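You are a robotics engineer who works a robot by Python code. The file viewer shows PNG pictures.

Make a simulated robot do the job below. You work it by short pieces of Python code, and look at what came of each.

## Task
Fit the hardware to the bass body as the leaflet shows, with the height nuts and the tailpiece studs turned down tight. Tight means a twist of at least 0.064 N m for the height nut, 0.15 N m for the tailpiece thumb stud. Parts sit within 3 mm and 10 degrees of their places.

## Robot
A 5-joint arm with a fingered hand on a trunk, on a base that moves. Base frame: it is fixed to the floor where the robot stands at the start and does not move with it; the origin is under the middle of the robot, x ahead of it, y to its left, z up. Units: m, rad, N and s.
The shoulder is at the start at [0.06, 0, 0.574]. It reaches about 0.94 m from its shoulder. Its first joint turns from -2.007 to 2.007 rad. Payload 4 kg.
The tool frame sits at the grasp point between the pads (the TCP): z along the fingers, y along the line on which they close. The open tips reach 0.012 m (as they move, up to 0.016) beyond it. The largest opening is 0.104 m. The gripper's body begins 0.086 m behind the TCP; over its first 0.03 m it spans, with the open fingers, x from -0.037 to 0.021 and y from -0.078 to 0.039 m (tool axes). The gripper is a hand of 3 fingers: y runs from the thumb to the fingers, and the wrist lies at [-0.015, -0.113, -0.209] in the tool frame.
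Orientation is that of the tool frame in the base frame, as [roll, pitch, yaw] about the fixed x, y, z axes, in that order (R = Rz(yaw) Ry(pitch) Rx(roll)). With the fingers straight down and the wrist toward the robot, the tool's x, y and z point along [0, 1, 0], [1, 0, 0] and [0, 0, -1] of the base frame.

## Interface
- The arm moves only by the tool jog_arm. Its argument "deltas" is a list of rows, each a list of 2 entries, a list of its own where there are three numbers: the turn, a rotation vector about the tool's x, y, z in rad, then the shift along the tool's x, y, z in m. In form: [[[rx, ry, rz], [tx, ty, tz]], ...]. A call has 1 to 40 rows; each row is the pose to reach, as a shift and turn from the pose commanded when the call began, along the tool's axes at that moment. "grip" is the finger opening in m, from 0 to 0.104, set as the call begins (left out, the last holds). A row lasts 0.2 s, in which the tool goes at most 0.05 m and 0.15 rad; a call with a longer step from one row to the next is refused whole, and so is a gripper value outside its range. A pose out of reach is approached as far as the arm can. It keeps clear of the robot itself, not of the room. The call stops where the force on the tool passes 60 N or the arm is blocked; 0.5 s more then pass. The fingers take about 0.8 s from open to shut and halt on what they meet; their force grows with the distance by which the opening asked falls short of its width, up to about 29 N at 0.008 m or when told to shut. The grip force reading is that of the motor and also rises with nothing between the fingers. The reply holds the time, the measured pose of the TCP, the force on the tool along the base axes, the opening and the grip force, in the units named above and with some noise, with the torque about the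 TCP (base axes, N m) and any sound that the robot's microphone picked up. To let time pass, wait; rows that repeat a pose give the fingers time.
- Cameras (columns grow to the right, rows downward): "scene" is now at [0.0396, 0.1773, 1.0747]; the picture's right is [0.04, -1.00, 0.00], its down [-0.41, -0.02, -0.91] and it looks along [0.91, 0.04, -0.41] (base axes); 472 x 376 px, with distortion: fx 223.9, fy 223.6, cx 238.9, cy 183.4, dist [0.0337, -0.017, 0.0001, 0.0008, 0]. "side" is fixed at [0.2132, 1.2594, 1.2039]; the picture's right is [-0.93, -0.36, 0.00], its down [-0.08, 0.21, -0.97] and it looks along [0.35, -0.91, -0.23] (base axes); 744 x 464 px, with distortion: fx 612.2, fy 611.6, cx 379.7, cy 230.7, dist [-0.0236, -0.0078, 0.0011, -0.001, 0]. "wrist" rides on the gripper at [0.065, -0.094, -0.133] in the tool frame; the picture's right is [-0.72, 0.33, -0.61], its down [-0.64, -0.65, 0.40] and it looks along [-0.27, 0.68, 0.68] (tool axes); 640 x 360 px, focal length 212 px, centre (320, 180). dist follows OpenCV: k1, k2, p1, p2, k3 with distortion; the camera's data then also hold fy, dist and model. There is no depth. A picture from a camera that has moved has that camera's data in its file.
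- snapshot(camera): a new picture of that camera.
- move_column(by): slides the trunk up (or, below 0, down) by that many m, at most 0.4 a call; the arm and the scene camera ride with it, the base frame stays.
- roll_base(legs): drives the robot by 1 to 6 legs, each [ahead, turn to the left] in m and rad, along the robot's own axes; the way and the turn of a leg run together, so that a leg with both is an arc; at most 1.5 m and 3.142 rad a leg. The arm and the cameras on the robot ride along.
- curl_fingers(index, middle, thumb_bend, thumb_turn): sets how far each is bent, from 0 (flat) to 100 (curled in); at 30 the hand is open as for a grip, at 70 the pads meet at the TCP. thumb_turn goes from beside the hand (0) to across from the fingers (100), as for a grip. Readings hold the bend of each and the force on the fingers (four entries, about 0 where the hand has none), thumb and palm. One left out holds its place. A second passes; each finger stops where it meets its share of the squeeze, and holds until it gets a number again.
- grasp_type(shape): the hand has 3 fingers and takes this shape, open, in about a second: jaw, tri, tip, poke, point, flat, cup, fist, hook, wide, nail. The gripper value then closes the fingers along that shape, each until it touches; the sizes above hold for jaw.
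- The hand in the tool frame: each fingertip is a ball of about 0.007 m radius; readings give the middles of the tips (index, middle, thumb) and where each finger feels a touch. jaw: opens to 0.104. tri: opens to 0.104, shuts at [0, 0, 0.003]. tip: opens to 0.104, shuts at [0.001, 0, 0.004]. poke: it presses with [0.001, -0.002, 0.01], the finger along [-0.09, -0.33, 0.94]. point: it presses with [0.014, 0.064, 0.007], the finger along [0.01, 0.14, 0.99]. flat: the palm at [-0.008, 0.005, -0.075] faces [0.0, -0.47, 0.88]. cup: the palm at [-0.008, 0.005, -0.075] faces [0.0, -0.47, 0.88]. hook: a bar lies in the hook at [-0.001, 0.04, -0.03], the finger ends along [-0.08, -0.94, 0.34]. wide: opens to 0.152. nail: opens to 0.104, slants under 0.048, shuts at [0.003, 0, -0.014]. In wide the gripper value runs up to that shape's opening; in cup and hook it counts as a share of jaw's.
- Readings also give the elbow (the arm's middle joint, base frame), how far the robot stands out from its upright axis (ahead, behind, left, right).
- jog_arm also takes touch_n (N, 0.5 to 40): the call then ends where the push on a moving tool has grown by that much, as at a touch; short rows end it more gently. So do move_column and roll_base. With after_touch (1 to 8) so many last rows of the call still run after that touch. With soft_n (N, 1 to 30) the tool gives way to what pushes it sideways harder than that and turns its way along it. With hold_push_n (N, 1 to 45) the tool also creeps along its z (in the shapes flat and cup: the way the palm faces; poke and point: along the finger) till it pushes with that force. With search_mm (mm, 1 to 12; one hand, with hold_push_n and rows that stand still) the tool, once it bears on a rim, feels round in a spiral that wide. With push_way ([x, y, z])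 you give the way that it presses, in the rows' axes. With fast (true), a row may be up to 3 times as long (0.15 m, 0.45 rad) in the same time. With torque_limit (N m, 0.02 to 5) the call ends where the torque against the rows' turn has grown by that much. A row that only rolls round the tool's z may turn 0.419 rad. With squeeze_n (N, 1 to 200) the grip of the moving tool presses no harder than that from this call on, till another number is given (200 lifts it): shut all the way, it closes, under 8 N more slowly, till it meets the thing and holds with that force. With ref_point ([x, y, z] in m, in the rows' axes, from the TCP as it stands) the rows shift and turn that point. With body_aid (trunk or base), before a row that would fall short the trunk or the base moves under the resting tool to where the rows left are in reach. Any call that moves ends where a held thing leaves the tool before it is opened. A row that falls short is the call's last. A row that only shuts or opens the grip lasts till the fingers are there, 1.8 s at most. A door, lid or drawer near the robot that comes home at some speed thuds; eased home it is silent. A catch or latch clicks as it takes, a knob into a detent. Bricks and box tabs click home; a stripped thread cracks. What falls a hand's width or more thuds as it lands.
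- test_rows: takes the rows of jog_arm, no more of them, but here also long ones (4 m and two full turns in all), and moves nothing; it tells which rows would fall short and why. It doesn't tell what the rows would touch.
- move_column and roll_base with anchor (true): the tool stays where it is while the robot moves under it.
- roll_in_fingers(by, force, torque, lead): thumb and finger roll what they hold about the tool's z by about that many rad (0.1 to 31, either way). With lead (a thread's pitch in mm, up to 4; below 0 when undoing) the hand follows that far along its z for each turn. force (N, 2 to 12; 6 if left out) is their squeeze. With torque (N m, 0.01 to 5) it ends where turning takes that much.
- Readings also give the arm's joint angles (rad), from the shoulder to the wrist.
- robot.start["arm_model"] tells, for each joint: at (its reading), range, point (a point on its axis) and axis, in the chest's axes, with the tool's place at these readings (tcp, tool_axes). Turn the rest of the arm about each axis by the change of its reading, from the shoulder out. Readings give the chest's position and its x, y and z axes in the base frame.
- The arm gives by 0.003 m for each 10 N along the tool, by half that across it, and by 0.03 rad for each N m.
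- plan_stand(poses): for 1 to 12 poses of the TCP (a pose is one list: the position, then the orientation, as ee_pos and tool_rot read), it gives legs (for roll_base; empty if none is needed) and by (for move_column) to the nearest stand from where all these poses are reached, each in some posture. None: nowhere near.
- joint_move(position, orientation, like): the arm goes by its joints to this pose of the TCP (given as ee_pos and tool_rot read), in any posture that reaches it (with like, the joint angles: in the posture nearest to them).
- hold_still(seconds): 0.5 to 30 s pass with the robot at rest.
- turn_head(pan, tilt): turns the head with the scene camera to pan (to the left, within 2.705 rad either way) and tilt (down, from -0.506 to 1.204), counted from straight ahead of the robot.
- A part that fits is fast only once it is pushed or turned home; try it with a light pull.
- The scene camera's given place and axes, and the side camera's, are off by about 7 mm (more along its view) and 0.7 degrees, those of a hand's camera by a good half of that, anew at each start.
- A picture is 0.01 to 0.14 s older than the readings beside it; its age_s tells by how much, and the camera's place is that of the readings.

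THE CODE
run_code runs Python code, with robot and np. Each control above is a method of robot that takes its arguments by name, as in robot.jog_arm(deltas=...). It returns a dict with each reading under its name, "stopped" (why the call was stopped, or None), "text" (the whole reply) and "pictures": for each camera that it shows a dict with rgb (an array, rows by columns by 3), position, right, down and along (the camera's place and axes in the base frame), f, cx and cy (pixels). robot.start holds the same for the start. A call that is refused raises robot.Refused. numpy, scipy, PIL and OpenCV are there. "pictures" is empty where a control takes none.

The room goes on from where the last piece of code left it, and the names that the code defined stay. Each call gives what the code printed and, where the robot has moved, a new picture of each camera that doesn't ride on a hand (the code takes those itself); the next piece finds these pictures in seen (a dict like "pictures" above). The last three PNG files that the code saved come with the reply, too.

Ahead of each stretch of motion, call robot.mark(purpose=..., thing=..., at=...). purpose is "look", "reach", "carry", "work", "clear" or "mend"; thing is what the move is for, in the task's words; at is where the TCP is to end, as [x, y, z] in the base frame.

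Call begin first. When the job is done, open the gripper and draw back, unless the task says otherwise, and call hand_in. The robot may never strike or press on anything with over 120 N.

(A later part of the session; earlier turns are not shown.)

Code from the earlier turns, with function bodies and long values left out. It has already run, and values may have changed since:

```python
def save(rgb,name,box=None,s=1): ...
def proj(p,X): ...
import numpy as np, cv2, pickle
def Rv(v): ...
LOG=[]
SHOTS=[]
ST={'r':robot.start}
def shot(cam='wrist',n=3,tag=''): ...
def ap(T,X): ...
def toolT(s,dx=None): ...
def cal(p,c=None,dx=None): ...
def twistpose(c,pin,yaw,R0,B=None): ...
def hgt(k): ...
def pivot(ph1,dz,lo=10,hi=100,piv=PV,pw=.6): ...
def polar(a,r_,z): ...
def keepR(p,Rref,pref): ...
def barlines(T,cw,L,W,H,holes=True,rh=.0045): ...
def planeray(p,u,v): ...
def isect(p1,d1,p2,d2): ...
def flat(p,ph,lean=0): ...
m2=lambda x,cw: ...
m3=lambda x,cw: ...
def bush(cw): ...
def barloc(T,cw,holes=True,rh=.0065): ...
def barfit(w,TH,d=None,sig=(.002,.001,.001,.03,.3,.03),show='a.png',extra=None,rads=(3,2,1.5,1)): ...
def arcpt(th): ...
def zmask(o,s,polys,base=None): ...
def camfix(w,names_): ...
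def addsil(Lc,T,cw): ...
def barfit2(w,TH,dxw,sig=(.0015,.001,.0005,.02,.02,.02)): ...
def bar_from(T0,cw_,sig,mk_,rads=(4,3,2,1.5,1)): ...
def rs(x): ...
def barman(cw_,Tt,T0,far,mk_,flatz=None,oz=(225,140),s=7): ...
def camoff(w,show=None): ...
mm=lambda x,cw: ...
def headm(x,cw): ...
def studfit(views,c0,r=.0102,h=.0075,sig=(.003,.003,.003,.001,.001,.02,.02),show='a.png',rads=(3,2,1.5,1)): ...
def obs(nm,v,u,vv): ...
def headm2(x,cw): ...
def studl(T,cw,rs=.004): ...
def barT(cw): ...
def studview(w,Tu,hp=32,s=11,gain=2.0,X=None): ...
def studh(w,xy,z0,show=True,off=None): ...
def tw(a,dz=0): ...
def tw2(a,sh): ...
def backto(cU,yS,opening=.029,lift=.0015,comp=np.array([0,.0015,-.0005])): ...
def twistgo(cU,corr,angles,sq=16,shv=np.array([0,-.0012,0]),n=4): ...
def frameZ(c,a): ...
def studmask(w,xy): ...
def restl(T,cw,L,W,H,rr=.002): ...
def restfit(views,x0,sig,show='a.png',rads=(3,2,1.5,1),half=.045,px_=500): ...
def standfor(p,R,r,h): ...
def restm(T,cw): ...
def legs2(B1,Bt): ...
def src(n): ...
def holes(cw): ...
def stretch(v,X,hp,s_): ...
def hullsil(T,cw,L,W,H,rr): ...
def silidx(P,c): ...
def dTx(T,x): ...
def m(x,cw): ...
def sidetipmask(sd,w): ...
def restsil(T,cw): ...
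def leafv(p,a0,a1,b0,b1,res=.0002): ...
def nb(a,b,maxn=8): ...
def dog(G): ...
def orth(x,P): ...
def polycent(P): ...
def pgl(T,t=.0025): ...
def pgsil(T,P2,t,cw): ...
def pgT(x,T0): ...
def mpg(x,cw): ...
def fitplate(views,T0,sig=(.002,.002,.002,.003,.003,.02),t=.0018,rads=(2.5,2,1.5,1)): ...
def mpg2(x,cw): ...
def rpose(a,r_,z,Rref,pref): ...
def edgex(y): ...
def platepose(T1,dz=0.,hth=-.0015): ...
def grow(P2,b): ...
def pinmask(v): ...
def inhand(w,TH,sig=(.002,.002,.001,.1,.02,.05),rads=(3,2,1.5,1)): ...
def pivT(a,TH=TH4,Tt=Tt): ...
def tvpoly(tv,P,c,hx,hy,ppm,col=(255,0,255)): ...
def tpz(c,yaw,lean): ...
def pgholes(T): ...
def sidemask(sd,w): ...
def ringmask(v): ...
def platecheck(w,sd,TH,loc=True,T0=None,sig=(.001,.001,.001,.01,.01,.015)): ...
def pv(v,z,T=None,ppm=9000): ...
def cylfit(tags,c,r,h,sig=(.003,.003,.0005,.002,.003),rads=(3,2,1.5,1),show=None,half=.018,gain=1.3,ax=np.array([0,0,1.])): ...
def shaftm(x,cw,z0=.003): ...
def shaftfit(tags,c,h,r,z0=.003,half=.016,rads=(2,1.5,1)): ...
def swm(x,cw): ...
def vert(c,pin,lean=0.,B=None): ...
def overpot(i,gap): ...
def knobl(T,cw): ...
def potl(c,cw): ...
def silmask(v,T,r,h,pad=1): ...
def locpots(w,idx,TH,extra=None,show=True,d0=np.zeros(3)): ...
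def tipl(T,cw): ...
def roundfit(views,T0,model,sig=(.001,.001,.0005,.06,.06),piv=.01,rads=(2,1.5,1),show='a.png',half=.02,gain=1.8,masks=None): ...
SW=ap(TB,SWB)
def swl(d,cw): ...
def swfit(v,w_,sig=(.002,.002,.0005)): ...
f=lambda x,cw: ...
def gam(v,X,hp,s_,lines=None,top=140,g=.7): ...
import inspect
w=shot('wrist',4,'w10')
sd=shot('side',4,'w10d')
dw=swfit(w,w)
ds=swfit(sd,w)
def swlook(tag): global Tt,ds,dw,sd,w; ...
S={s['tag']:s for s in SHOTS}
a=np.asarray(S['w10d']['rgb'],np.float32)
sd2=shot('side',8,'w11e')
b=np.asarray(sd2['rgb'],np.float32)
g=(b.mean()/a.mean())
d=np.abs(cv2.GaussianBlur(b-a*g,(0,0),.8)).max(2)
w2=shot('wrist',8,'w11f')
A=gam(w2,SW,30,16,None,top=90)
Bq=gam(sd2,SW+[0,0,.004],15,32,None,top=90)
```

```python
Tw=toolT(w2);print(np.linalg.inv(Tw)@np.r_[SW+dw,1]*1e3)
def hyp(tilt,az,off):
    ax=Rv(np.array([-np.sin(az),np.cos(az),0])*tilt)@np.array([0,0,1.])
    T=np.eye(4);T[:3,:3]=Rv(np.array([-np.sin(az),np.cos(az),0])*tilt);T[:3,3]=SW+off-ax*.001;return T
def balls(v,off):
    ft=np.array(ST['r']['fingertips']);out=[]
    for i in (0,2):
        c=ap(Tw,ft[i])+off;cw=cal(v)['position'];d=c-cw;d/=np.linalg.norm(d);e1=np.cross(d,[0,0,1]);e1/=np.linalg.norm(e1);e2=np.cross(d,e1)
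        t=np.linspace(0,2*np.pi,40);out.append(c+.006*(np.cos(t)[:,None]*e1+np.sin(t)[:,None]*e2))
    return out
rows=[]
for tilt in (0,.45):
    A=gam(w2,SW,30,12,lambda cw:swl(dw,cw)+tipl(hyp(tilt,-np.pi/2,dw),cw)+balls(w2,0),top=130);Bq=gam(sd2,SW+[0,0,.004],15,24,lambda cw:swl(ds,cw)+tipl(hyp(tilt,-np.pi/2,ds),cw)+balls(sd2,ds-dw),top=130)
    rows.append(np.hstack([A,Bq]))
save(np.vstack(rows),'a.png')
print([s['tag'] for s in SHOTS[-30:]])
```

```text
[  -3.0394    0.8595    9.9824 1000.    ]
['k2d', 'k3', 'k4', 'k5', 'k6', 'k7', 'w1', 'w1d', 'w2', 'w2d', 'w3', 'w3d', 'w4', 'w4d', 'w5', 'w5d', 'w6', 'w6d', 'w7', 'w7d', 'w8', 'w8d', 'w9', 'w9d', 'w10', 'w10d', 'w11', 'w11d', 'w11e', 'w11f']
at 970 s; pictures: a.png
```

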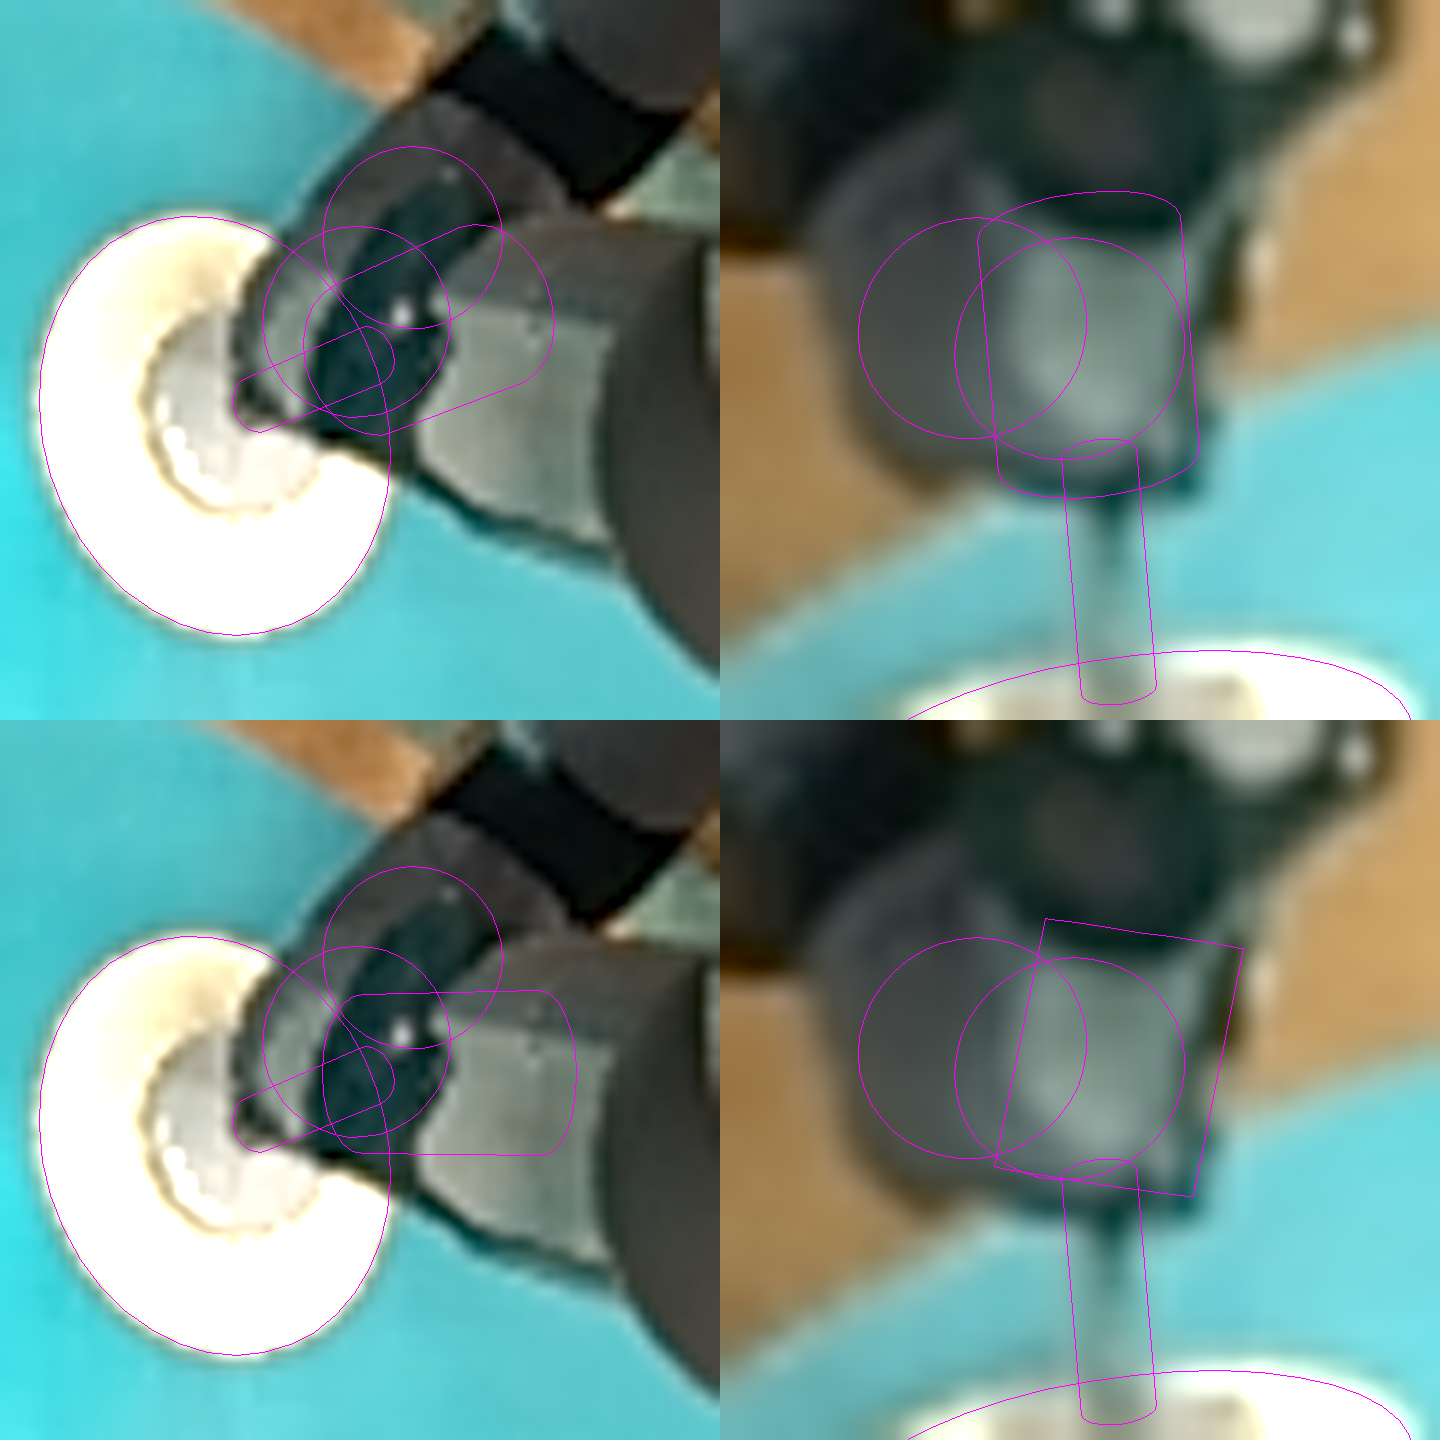

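```python
for s in SHOTS:
    t=s.get('t',None)
    if t is None: 
        print(s.keys());break
    if 855<t<870 or t>950: print(s['tag'],s['cam'],t)
```

```text
dict_keys(['position', 'right', 'down', 'along', 'f', 'cx', 'cy', 'fy', 'dist', 'model', 'age_s', 'rgb', 'cam', 'tag', 'state', 'id'])
at 970 s; pictures: none, as the robot has not moved
```

```python
print(SHOTS[-1]['state'].keys())
for s in SHOTS:
    st=s['state'];t=st.get('t')
    if st.get('shape') in('tip',) and st.get('finger_gap',1)<.004 or 855<t<870: print(s['tag'],s['cam'],t,st.get('finger_gap'),st.get('grip_force'),st.get('ee_pos'))
```

```text
dict_keys(['stopped', 't', 'ee_pos', 'tool_rot', 'contact_force', 'torque', 'finger_gap', 'grip_force', 'shape', 'bend', 'finger forces', 'fingertips', 'touch', 'joint angles', 'elbow', "joints allow a turn about the tool's z of", 'trunk travel left (down, up)', 'robot x, y, heading', 'stands out', 'chest position', 'chest axes', 'head pan, tilt', 'stopped in row 9'])
sd8 wrist 513.0 0.0 6.5 [0.6628, 0.8821, 0.9038]
side_sd8 side 513.0 0.0 6.5 [0.6628, 0.8821, 0.9038]
u5 wrist 856.9 0.0081 24.4 [0.7114, 0.7777, 0.8772]
u5d side 856.9 0.0081 24.4 [0.7114, 0.7777, 0.8772]
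u6 wrist 858.4 0.02 0.0 [0.7147, 0.7808, 0.8944]
u6d side 858.4 0.02 0.0 [0.7147, 0.7808, 0.8944]
u7 wrist 861.6 0.0 19.7 [0.715, 0.7798, 0.8894]
u7d side 861.6 0.0 19.7 [0.715, 0.7798, 0.8894]
u8d side 866.4 0.0071 7.1 [0.7163, 0.7774, 0.8798]
u8 wrist 866.4 0.0071 7.1 [0.7163, 0.7774, 0.8798]
u9 wrist 867.7 0.0255 0.0 [0.7154, 0.7778, 0.912]
u9d side 867.7 0.0255 0.0 [0.7154, 0.7778, 0.912]
w3 wrist 958.5 0.0022 5.3 [0.4389, 0.3551, 0.8349]
w3d side 958.5 0.0022 5.3 [0.4389, 0.3551, 0.8349]
w4 wrist 961.7 0.0022 3.2 [0.7202, 0.6382, 0.91]
w4d side 961.7 0.0022 3.2 [0.7202, 0.6382, 0.91]
w5 wrist 961.7 0.0022 3.2 [0.7202, 0.6382, 0.91]
w5d side 961.7 0.0022 3.2 [0.7202, 0.6382, 0.91]
w6 wrist 962.8 0.0022 2.7 [0.7206, 0.6402, 0.9025]
w6d side 962.8 0.0022 2.7 [0.7206, 0.6402, 0.9025]
w7 wrist 964.5 0.0025 3.6 [0.7216, 0.6405, 0.8972]
w7d side 964.5 0.0025 3.6 [0.7216, 0.6405, 0.8972]
w8 wrist 965.1 0.0025 3.2 [0.7189, 0.6422, 0.899]
w8d side 965.1 0.0025 3.2 [0.7189, 0.6422, 0.899]
w9 wrist 965.1 0.0025 3.2 [0.7189, 0.6422, 0.899]
w9d side 965.1 0.0025 3.2 [0.7189, 0.6422, 0.899]
w10 wrist 967.2 0.003 2.8 [0.7196, 0.642, 0.8966]
w10d side 967.2 0.003 2.8 [0.7196, 0.642, 0.8966]
w11 wrist 969.6 0.0016 13.8 [0.7205, 0.6423, 0.8938]
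w11d side 969.6 0.0016 13.8 [0.7205, 0.6423, 0.8938]
w11e side 969.6 0.0016 13.8 [0.7205, 0.6423, 0.8938]
w11f wrist 969.6 0.0016 13.8 [0.7205, 0.6423, 0.8938]
at 970 s; pictures: none, as the robot has not moved
```

```python
S={s['tag']:s for s in SHOTS}
rows=[]
for tw,ts in (('u7','u7d'),('w11f','w11e')):
    c=ap(toolT(S[tw]),[0,0,.004])
    rows.append(np.hstack([gam(S[tw],c,32,11,None,top=130),cv2.resize(gam(S[ts],c,16 if tw!='u7' else 18,22,None,top=130),(704,704))]))
save(np.vstack(rows),'a.png')
rows=[]
for tw,ts in (('w2','w2d'),('w3','w3d')):
    c=ap(toolT(S['w3']),[0,0,.006])
    rows.append(np.hstack([gam(S[tw],c,32,11,None,top=130),gam(S[ts],c,16,22,None,top=130)]))
save(np.vstack(rows),'b.png')
```

```text
at 970 s; pictures: a.png, b.png
```

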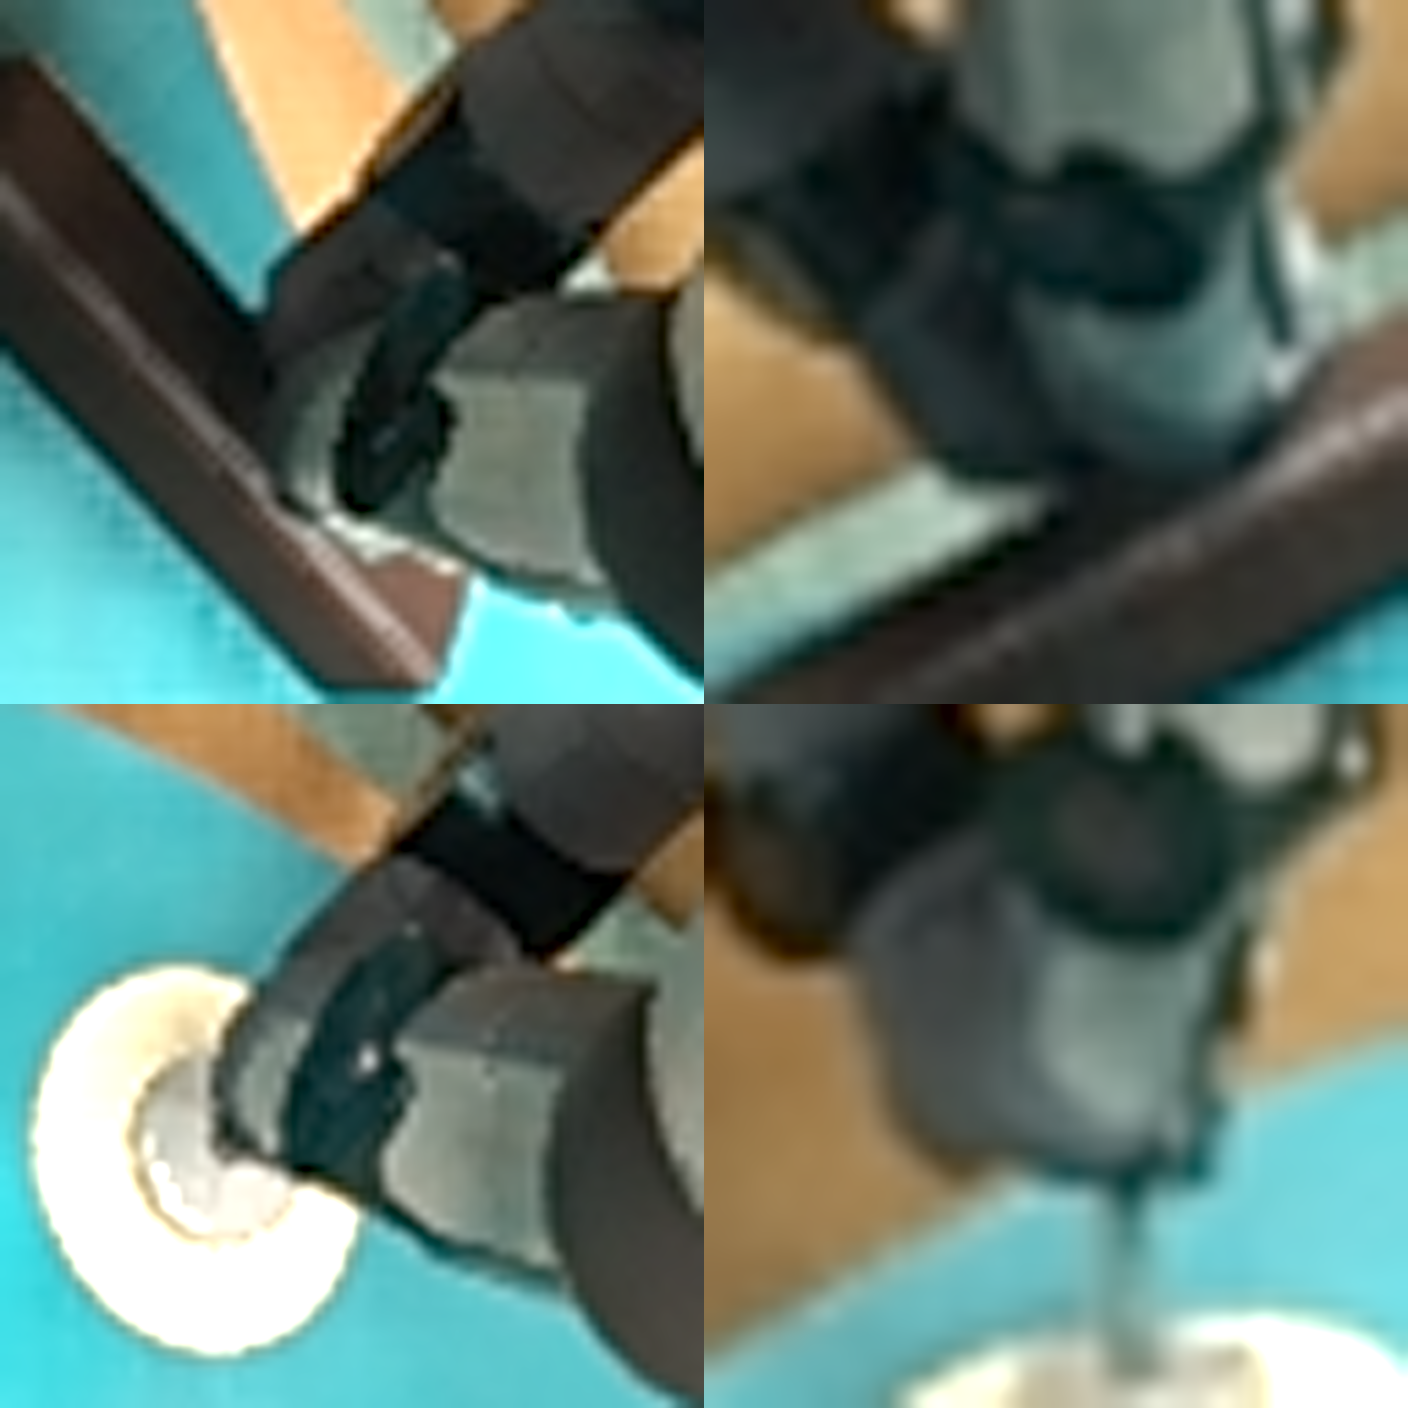

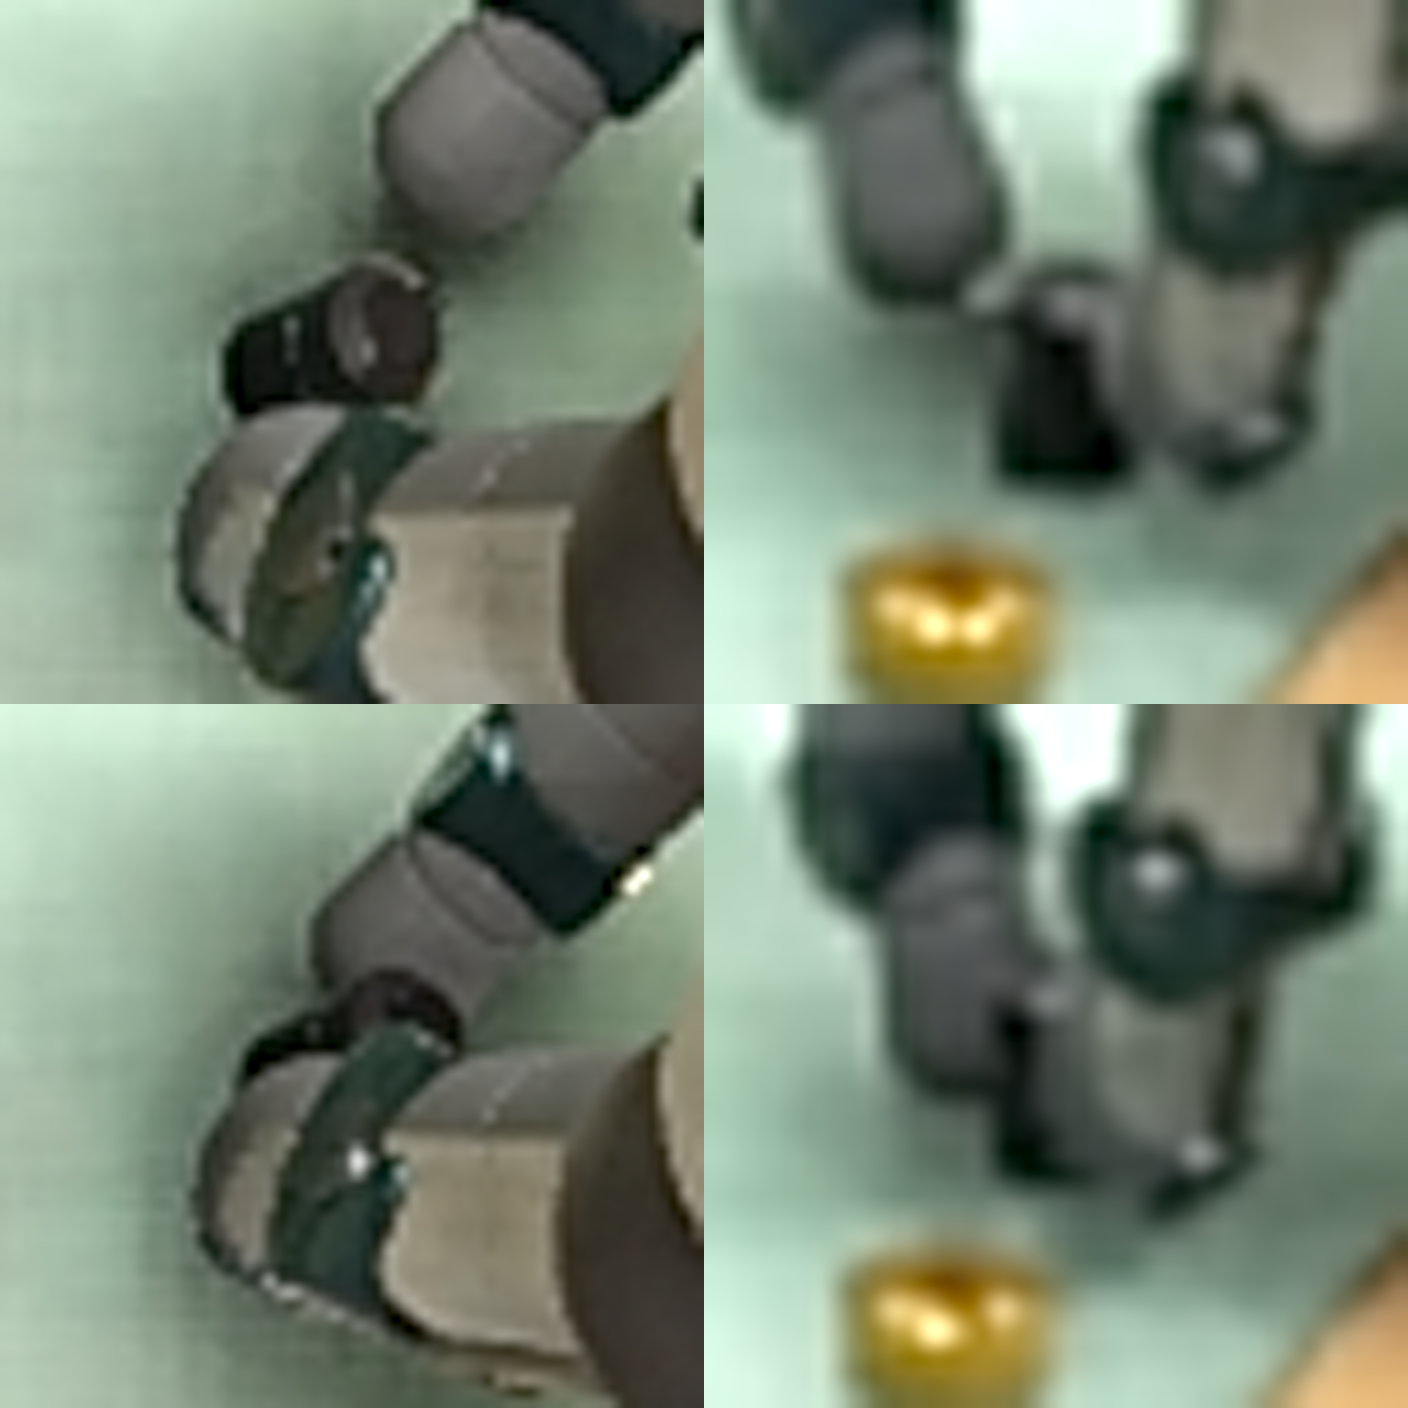

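```python
for r_ in LOG:
    if r_.get('finger_gap',1)<.0035 and r_.get('grip_force',0)>1:
        ft=np.array(r_['fingertips'])
        print(r_['t'],r_['shape'],r_['finger_gap'],r_['grip_force'],r_['bend'],r_['finger forces'],np.round(ft[0]*1e3,1),np.round(ft[2]*1e3,1),[None if t is None else [round(float(x)*1e3,1) for x in t] for t in r_.get('touch',[])], r_['contact_force'])
print()
# nail contacts seen before: touch relative to the ball
for r_ in LOG:
    if r_.get('shape') in('tip','jaw','nail','tri') and r_.get('touch'):
        ft=np.array(r_['fingertips'])
        for i in (0,2):
            t=r_['touch'][i] if len(r_['touch'])>i else None
            if t is not None and (np.array(t)-ft[i])[2]>.0062: print(r_['t'],r_['shape'],i,np.round((np.array(t)-ft[i])*1e3,1),r_['finger forces'],r_['finger_gap'])
```

```text
513.0 tip 0.0 6.5 [69.0, 99.0, 70.0, 100.0] [0.1, 0.1, 0.0, 0.0, 21.4, 0.0] [3.  3.9 4.3] [ 1.1 -5.7  2.9] [None, None, [-0.1, -3.9, 7.1]] [-2.1, -3.0, 14.4]
861.6 tip 0.0 19.7 [70.0, 100.0, 70.0, 100.0] [0.1, 0.1, 0.0, 0.0, 0.0, 0.0] [1.3 2.5 4.1] [-2.5 -4.7  1.7] [] [-1.1, 0.6, 2.5]
933.4 jaw 0.0 15.3 [71.0, 72.0, 71.0, 100.0] [0.0, 0.1, 0.0, 0.1, 0.1, 0.0] [6.1 2.1 4.5] [-0.9 -3.8  2.5] [] [0.9, 0.5, 0.3]
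958.5 tip 0.0022 5.3 [65.0, 97.0, 68.0, 100.0] [6.4, 0.0, 0.0, 0.0, 6.2, 0.0] [1.  9.9 5.4] [ -0.1 -11.5   3.3] [[0.7, 6.4, 4.9], None, [0.5, -5.3, 2.2]] [-0.1, -0.7, 0.4]
961.7 tip 0.0022 3.2 [68.0, 97.0, 70.0, 100.0] [3.5, 0.1, 0.0, 0.0, 3.3, 0.0] [0.7 7.2 3.7] [  0.2 -10.8   4.1] [[0.7, 6.0, 3.7], None, [-0.9, -4.9, 3.7]] [-0.1, 0.9, -1.0]
962.8 tip 0.0022 2.7 [68.0, 97.0, 70.0, 100.0] [3.4, 0.1, 0.1, 0.0, 3.4, 0.0] [0.7 7.2 3.7] [  0.2 -10.8   4.1] [[-0.3, 6.6, 4.5], None, [-1.6, -4.9, 4.5]] [-0.3, 0.2, 0.2]
964.5 tip 0.0025 3.6 [67.0, 97.0, 69.0, 100.0] [4.1, 0.1, 0.0, 0.1, 3.6, 0.1] [0.9 9.1 4.4] [  1.4 -10.2   2.4] [[0.2, 5.1, 3.8], None, [-0.1, -4.3, 4.0]] [1.3, 0.3, 2.4]
965.1 tip 0.0025 3.2 [68.0, 97.0, 69.0, 100.0] [3.1, 0.0, 0.1, 0.0, 3.0, 0.0] [1.6 8.7 3.6] [  0.9 -10.2   2.7] [[-0.1, 6.1, 4.1], None, [-0.6, -4.2, 3.8]] [0.3, 0.0, 0.0]
967.2 tip 0.003 2.8 [68.0, 97.0, 69.0, 100.0] [3.9, 0.0, 0.0, 0.1, 3.3, 0.0] [1.6 8.7 3.6] [  0.9 -10.2   2.7] [[-0.9, 6.1, 3.7], None, [-0.6, -4.0, 4.5]] [0.3, 0.2, 1.0]
969.6 tip 0.0016 13.8 [70.0, 100.0, 71.0, 100.0] [12.1, 0.1, 0.1, 0.0, 9.8, 0.0] [1.8 4.5 2. ] [ 3.5 -4.1  1.1] [[-2.6, 6.3, 10.6], None, [-2.8, -4.3, 8.2]] [0.6, 2.1, 1.4]

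109.2 tip 0 [1.8 2.2 6.9] [6.1, 0.0, 0.0, 0.0, 3.0, 0.0] 0.0381
109.2 tip 2 [ 1.2 -2.2  9.4] [6.1, 0.0, 0.0, 0.0, 3.0, 0.0] 0.0381
149.7 tip 2 [ 1.1 -0.1  6.6] [5.1, 0.1, 0.0, 0.0, 6.0, 0.1] 0.037
162.8 nail 0 [ 1.5 -3.7  8.4] [1.5, 0.0, 0.1, 0.1, 0.8, 0.1] 0.0316
162.8 nail 2 [0.9 1.  7.5] [1.5, 0.0, 0.1, 0.1, 0.8, 0.1] 0.0316
165.8 nail 2 [-2.6  4.5  7.1] [3.2, 0.1, 0.0, 0.1, 3.4, 0.0] 0.0179
171.1 nail 2 [-2.9  5.4  6.7] [2.9, 0.0, 0.0, 0.0, 3.1, 0.1] 0.0176
172.8 nail 2 [-2.4  5.7  6.9] [3.0, 0.0, 0.0, 0.0, 3.2, 0.0] 0.0176
176.0 nail 2 [-2.1  5.4  6.8] [3.2, 0.1, 0.1, 0.0, 4.1, 0.1] 0.0176
302.1 tip 0 [3.  1.6 8.1] [1.2, 0.0, 0.0, 0.1, 0.1, 0.0] 0.0301
302.8 tip 2 [ 3.9 -3.6  9.4] [0.1, 0.1, 0.0, 0.1, 3.4, 0.0] 0.0309
335.3 tip 0 [-1.9  0.8  6.5] [8.6, 0.1, 0.0, 0.1, 16.0, 0.0] 0.0157
335.3 tip 2 [-2.2 -1.9  7.4] [8.6, 0.1, 0.0, 0.1, 16.0, 0.0] 0.0157
335.8 tip 0 [-2.2  0.2  7. ] [8.6, 0.0, 0.0, 0.0, 16.0, 0.0] 0.0157
335.8 tip 2 [-2.2 -0.8  8.2] [8.6, 0.0, 0.0, 0.0, 16.0, 0.0] 0.0157
336.3 tip 0 [-1.2  0.5  6.2] [8.6, 0.0, 0.0, 0.0, 16.1, 0.0] 0.0157
336.3 tip 2 [-1.6 -1.   8.1] [8.6, 0.0, 0.0, 0.0, 16.1, 0.0] 0.0157
336.8 tip 0 [-1.5 -0.3  6.4] [8.7, 0.0, 0.0, 0.0, 16.1, 0.0] 0.0157
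336.8 tip 2 [-1.8 -1.3  8.1] [8.7, 0.0, 0.0, 0.0, 16.1, 0.0] 0.0157
338.9 tip 2 [ 3.1 -3.2  9.4] [0.0, 0.0, 0.1, 0.0, 4.2, 0.1] 0.0341
414.7 tip 2 [ 4.2 -3.8  9.4] [0.0, 0.0, 0.1, 0.0, 3.2, 0.1] 0.0262
431.3 tip 2 [ 3.4 -1.4 10.3] [0.0, 0.0, 0.0, 0.0, 1.1, 0.1] 0.0305
432.6 tip 2 [ 4.4 -2.6  9.8] [0.0, 0.0, 0.0, 0.1, 6.9, 0.0] 0.0344
446.0 tip 2 [ 3.8 -3.8  9.4] [0.2, 0.1, 0.0, 0.1, 2.1, 0.0] 0.0335
447.3 tip 2 [ 3.9 -3.4  9.1] [0.7, 0.0, 0.0, 0.0, 9.0, 0.0] 0.0165
840.3 tip 2 [ 3.1 -3.2  8.8] [0.1, 0.0, 0.0, 0.0, 1.0, 0.0] 0.0219
892.0 tip 0 [3.1 2.5 8.4] [2.3, 0.0, 0.0, 0.0, 0.1, 0.1] 0.0535
909.5 jaw 2 [ 4.1 -4.4 10.3] [0.1, 0.1, 0.0, 0.1, 0.9, 0.0] 0.0567
969.6 tip 0 [-4.4  1.8  8.6] [12.1, 0.1, 0.1, 0.0, 9.8, 0.0] 0.0016
969.6 tip 2 [-6.3 -0.2  7.1] [12.1, 0.1, 0.1, 0.0, 9.8, 0.0] 0.0016
at 970 s; pictures: none, as the robot has not moved
```

```python
def hyp2(th,ay,off,c=np.array([-.0027,.001,.0094])):
    a=np.array([-np.sin(th),0,-np.cos(th)]);a[1]=ay;a/=np.linalg.norm(a)
    aw=Tw[:3,:3]@a;e1=np.cross(aw,[1,0,0]);e1/=np.linalg.norm(e1);T=np.eye(4);T[:3,:3]=np.c_[e1,np.cross(aw,e1),aw];T[:3,3]=ap(Tw,c)+off;return T
cols=[]
for th,ay in ((.6,.1),(.9,.15),(1.2,.3)):
    A=gam(w2,SW+[0,0,.003],28,11,lambda cw:swl(dw,cw)[1:]+tipl(hyp2(th,ay,0),cw),top=130);Bq=gam(sd2,SW+[0,0,.004],14,22,lambda cw:swl(ds,cw)[1:]+tipl(hyp2(th,ay,ds-dw),cw),top=130)
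    cols.append(np.vstack([A,Bq]))
save(np.hstack(cols),'a.png')
```

```text
at 970 s; pictures: a.png
```

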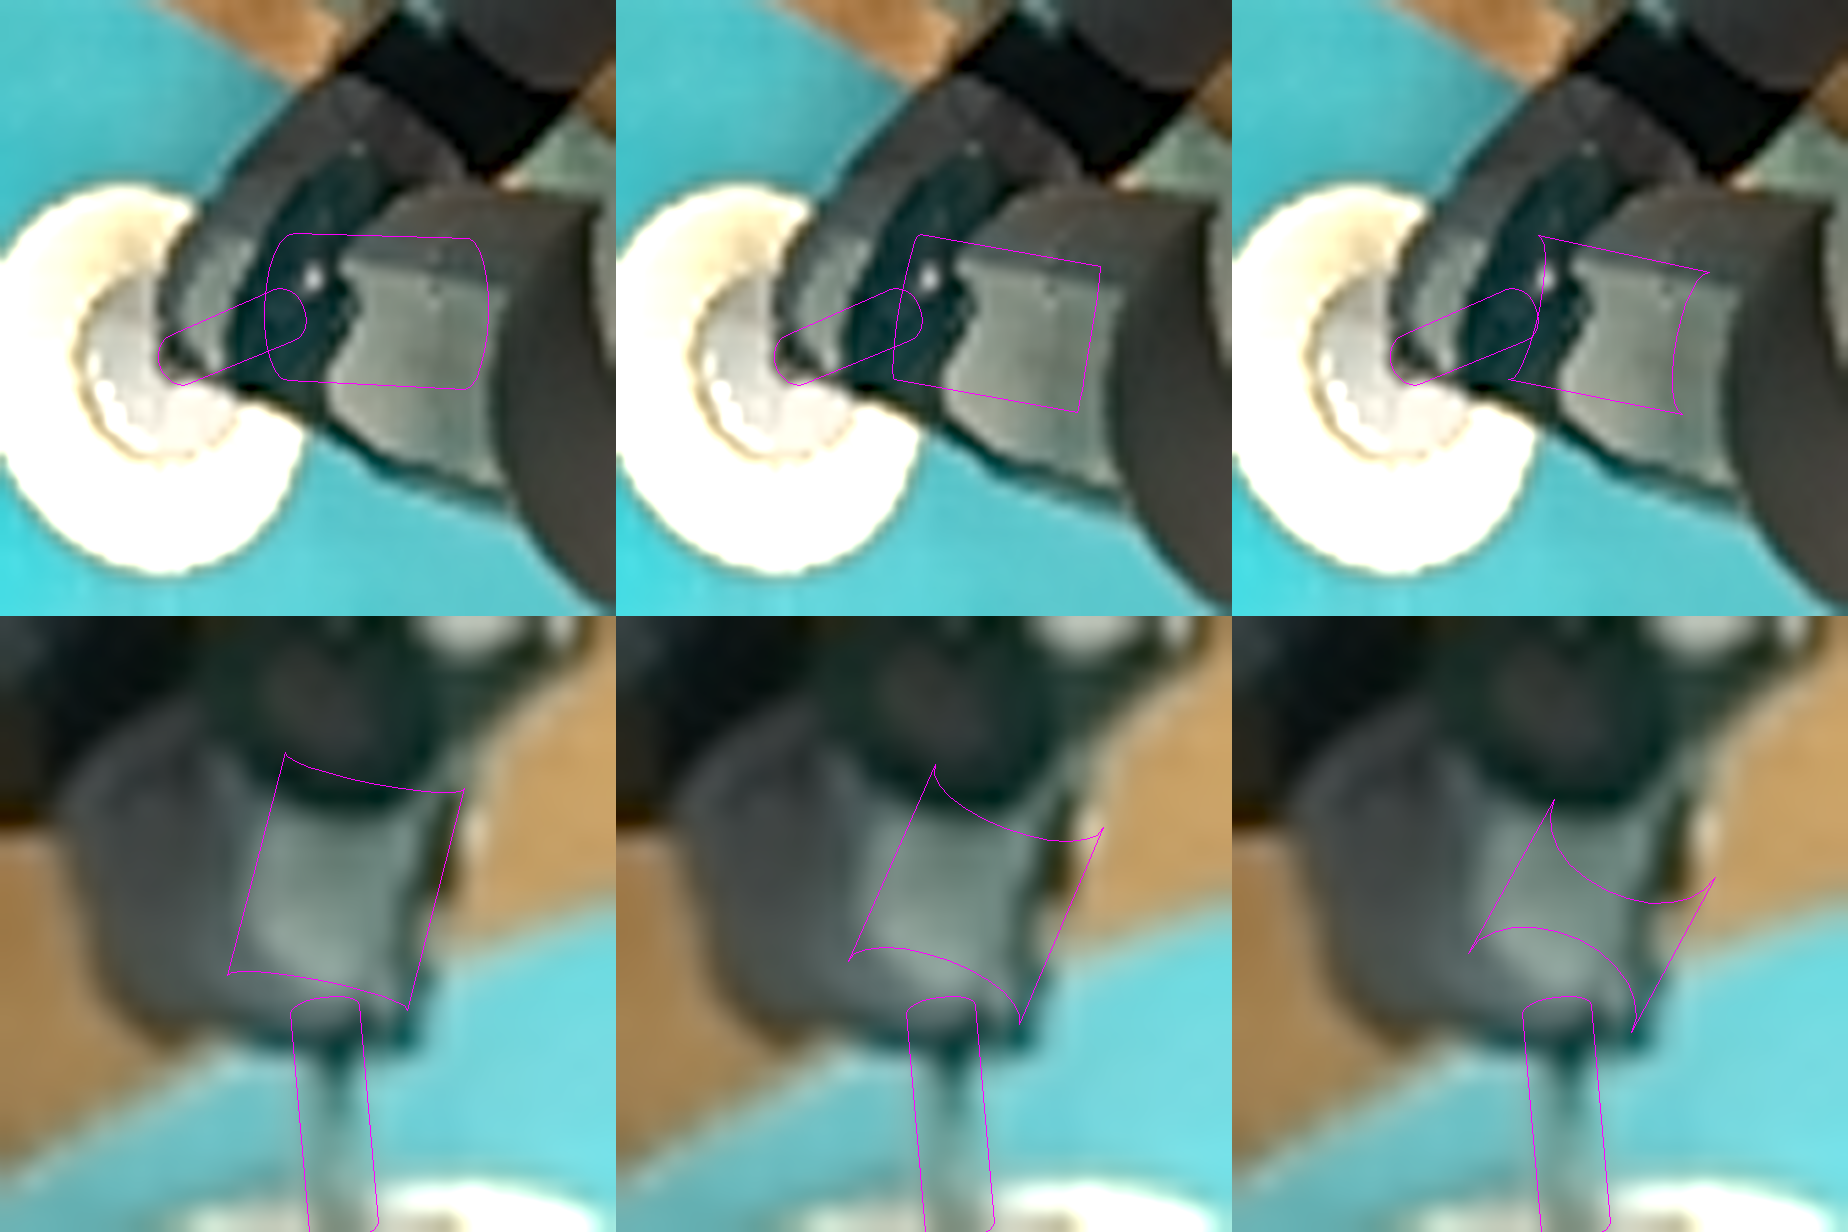

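```python
for r_ in LOG:
    if 938<r_['t']<972 or 852<r_['t']<858:
        print(r_['t'],r_['ee_pos'],r_['contact_force'],r_['torque'],r_['finger_gap'],r_['grip_force'],r_['finger forces'],[None if t is None else [round(float(x)*1e3,1) for x in t] for t in r_.get('touch',[])],r_['stopped'] and r_['stopped'][:30],[l for l in r_['text'].split('\n') if 'heard' in l])
print(src('twistpose'));print(src('spin'));print(src('flat'));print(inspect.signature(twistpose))
print(robot.start['arm_model'])
```

```text
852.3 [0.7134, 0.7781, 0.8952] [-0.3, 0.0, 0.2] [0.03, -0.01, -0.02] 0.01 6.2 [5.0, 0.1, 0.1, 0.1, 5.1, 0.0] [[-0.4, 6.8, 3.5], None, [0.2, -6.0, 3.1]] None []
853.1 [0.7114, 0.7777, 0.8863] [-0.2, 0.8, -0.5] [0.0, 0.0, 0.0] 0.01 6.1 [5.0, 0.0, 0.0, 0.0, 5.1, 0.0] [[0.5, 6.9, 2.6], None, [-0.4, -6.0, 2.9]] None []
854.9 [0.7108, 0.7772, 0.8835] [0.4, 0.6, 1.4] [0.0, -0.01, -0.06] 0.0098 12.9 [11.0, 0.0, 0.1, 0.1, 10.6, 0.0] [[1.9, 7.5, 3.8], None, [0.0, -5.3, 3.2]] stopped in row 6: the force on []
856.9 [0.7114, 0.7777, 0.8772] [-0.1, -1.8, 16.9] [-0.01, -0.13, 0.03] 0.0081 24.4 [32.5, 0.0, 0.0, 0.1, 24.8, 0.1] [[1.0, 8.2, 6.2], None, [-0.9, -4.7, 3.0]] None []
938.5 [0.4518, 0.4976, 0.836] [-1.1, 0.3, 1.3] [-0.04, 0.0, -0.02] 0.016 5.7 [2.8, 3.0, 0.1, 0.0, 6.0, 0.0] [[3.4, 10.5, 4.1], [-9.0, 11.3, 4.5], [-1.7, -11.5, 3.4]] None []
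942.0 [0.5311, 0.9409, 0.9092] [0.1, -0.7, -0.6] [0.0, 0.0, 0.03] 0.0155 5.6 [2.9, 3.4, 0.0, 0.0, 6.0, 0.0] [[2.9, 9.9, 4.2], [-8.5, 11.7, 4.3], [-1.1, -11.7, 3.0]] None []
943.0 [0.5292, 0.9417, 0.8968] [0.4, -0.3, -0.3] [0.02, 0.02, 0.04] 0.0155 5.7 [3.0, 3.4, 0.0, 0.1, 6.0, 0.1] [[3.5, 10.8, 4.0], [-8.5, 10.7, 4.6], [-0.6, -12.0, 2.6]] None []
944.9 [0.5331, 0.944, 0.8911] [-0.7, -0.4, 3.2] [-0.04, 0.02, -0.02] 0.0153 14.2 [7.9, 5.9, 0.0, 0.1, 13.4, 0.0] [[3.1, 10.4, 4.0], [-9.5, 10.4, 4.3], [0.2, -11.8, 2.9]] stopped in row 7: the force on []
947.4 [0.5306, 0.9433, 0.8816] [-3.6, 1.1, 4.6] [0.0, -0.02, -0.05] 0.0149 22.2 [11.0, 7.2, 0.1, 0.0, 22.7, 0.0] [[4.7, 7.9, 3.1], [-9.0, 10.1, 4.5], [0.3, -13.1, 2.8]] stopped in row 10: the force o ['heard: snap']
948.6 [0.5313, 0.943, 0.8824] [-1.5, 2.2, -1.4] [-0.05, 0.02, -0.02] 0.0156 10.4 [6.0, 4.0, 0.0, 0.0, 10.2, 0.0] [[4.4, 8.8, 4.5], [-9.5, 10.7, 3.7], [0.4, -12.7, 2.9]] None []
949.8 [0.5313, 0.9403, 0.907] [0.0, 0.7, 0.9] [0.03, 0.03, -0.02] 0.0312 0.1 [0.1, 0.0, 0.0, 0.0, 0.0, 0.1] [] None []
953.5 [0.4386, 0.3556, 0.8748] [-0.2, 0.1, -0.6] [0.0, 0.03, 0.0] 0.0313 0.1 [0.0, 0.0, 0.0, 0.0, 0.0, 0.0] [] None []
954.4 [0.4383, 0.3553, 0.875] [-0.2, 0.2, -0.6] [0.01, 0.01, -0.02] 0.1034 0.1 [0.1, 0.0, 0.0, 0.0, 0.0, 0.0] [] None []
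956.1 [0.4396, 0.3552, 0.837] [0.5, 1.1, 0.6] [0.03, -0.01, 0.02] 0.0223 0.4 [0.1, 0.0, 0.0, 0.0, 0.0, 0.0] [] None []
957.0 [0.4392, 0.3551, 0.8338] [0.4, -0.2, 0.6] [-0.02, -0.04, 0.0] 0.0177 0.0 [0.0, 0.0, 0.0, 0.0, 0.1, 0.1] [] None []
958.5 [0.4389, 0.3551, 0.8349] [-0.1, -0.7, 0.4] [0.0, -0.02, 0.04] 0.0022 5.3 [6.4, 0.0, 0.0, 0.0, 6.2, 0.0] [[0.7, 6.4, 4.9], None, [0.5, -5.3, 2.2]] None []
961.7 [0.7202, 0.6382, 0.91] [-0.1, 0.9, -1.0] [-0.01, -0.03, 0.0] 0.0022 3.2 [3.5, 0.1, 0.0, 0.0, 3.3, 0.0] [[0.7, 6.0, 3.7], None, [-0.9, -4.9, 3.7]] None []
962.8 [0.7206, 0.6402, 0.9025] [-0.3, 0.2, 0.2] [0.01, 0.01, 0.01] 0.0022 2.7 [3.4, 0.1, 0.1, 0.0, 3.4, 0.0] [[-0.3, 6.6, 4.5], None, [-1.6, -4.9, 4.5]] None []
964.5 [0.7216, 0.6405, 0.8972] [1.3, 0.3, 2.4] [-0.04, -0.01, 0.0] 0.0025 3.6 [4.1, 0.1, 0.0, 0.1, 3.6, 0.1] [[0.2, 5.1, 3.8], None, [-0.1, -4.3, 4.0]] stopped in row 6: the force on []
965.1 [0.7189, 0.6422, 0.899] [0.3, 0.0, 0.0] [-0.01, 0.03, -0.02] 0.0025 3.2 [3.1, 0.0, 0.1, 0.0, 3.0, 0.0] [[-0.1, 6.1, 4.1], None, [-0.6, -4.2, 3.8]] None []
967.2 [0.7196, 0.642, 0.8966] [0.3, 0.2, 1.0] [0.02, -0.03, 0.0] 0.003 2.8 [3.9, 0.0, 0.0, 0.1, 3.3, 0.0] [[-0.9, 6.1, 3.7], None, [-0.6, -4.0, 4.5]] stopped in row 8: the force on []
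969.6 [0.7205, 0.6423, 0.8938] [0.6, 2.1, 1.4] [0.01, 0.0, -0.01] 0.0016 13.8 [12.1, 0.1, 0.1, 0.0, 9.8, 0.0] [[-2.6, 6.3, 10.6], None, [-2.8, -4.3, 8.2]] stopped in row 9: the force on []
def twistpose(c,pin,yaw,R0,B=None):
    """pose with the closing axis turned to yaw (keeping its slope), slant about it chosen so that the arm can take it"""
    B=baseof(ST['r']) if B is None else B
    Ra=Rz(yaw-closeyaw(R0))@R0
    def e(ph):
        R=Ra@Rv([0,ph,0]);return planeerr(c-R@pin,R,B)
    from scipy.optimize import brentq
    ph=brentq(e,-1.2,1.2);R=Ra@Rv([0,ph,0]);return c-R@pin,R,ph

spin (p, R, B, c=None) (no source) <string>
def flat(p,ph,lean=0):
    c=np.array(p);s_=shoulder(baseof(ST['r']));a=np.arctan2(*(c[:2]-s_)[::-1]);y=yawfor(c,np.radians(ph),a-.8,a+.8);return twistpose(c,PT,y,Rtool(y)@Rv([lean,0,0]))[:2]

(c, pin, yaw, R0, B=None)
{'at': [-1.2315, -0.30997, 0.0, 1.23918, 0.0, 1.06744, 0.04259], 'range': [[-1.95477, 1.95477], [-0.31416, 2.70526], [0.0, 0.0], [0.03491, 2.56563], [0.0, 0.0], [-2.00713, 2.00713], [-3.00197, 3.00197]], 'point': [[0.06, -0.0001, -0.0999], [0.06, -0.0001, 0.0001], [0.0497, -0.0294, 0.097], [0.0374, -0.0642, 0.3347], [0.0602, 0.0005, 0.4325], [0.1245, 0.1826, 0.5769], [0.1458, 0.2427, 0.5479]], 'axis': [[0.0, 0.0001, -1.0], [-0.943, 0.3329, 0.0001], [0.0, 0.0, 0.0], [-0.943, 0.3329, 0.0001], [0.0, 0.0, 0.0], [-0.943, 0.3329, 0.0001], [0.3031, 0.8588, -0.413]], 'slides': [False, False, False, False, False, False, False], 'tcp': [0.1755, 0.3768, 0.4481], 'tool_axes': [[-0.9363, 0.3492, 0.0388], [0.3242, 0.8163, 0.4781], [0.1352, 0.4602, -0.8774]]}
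at 970 s; pictures: none, as the robot has not moved
```

```python
def win(tag,cam='wrist'):
    v=S[tag];c=ap(toolT(v),[0,0,.0])
    im=gam(v,c,32,14,None,top=110)
    for k in range(0,896,112): im[k,::4]=(255,0,0);im[::4,k]=(255,0,0)
    cv2.putText(im,tag,(10,40),0,1.3,(255,255,0),3);return im
save(np.vstack([np.hstack([win('w3'),win('w10')]),np.hstack([win('w11f'),win('u7')])]),'a.png')
v=S['w11f'];c=cal(v);T=toolT(v)
o=proj(c,ap(T,[0,0,0]))[0]
for d in ([.001,0,0],[0,.001,0],[0,0,.001]): print(d,(proj(c,ap(T,d))[0]-o)*14)
```

```text
[0.001, 0, 0] [-12.9353 -10.5106]
[0, 0.001, 0] [  5.922  -14.0355]
[0, 0, 0.001] [-10.7722   4.7863]
at 970 s; pictures: a.png
```

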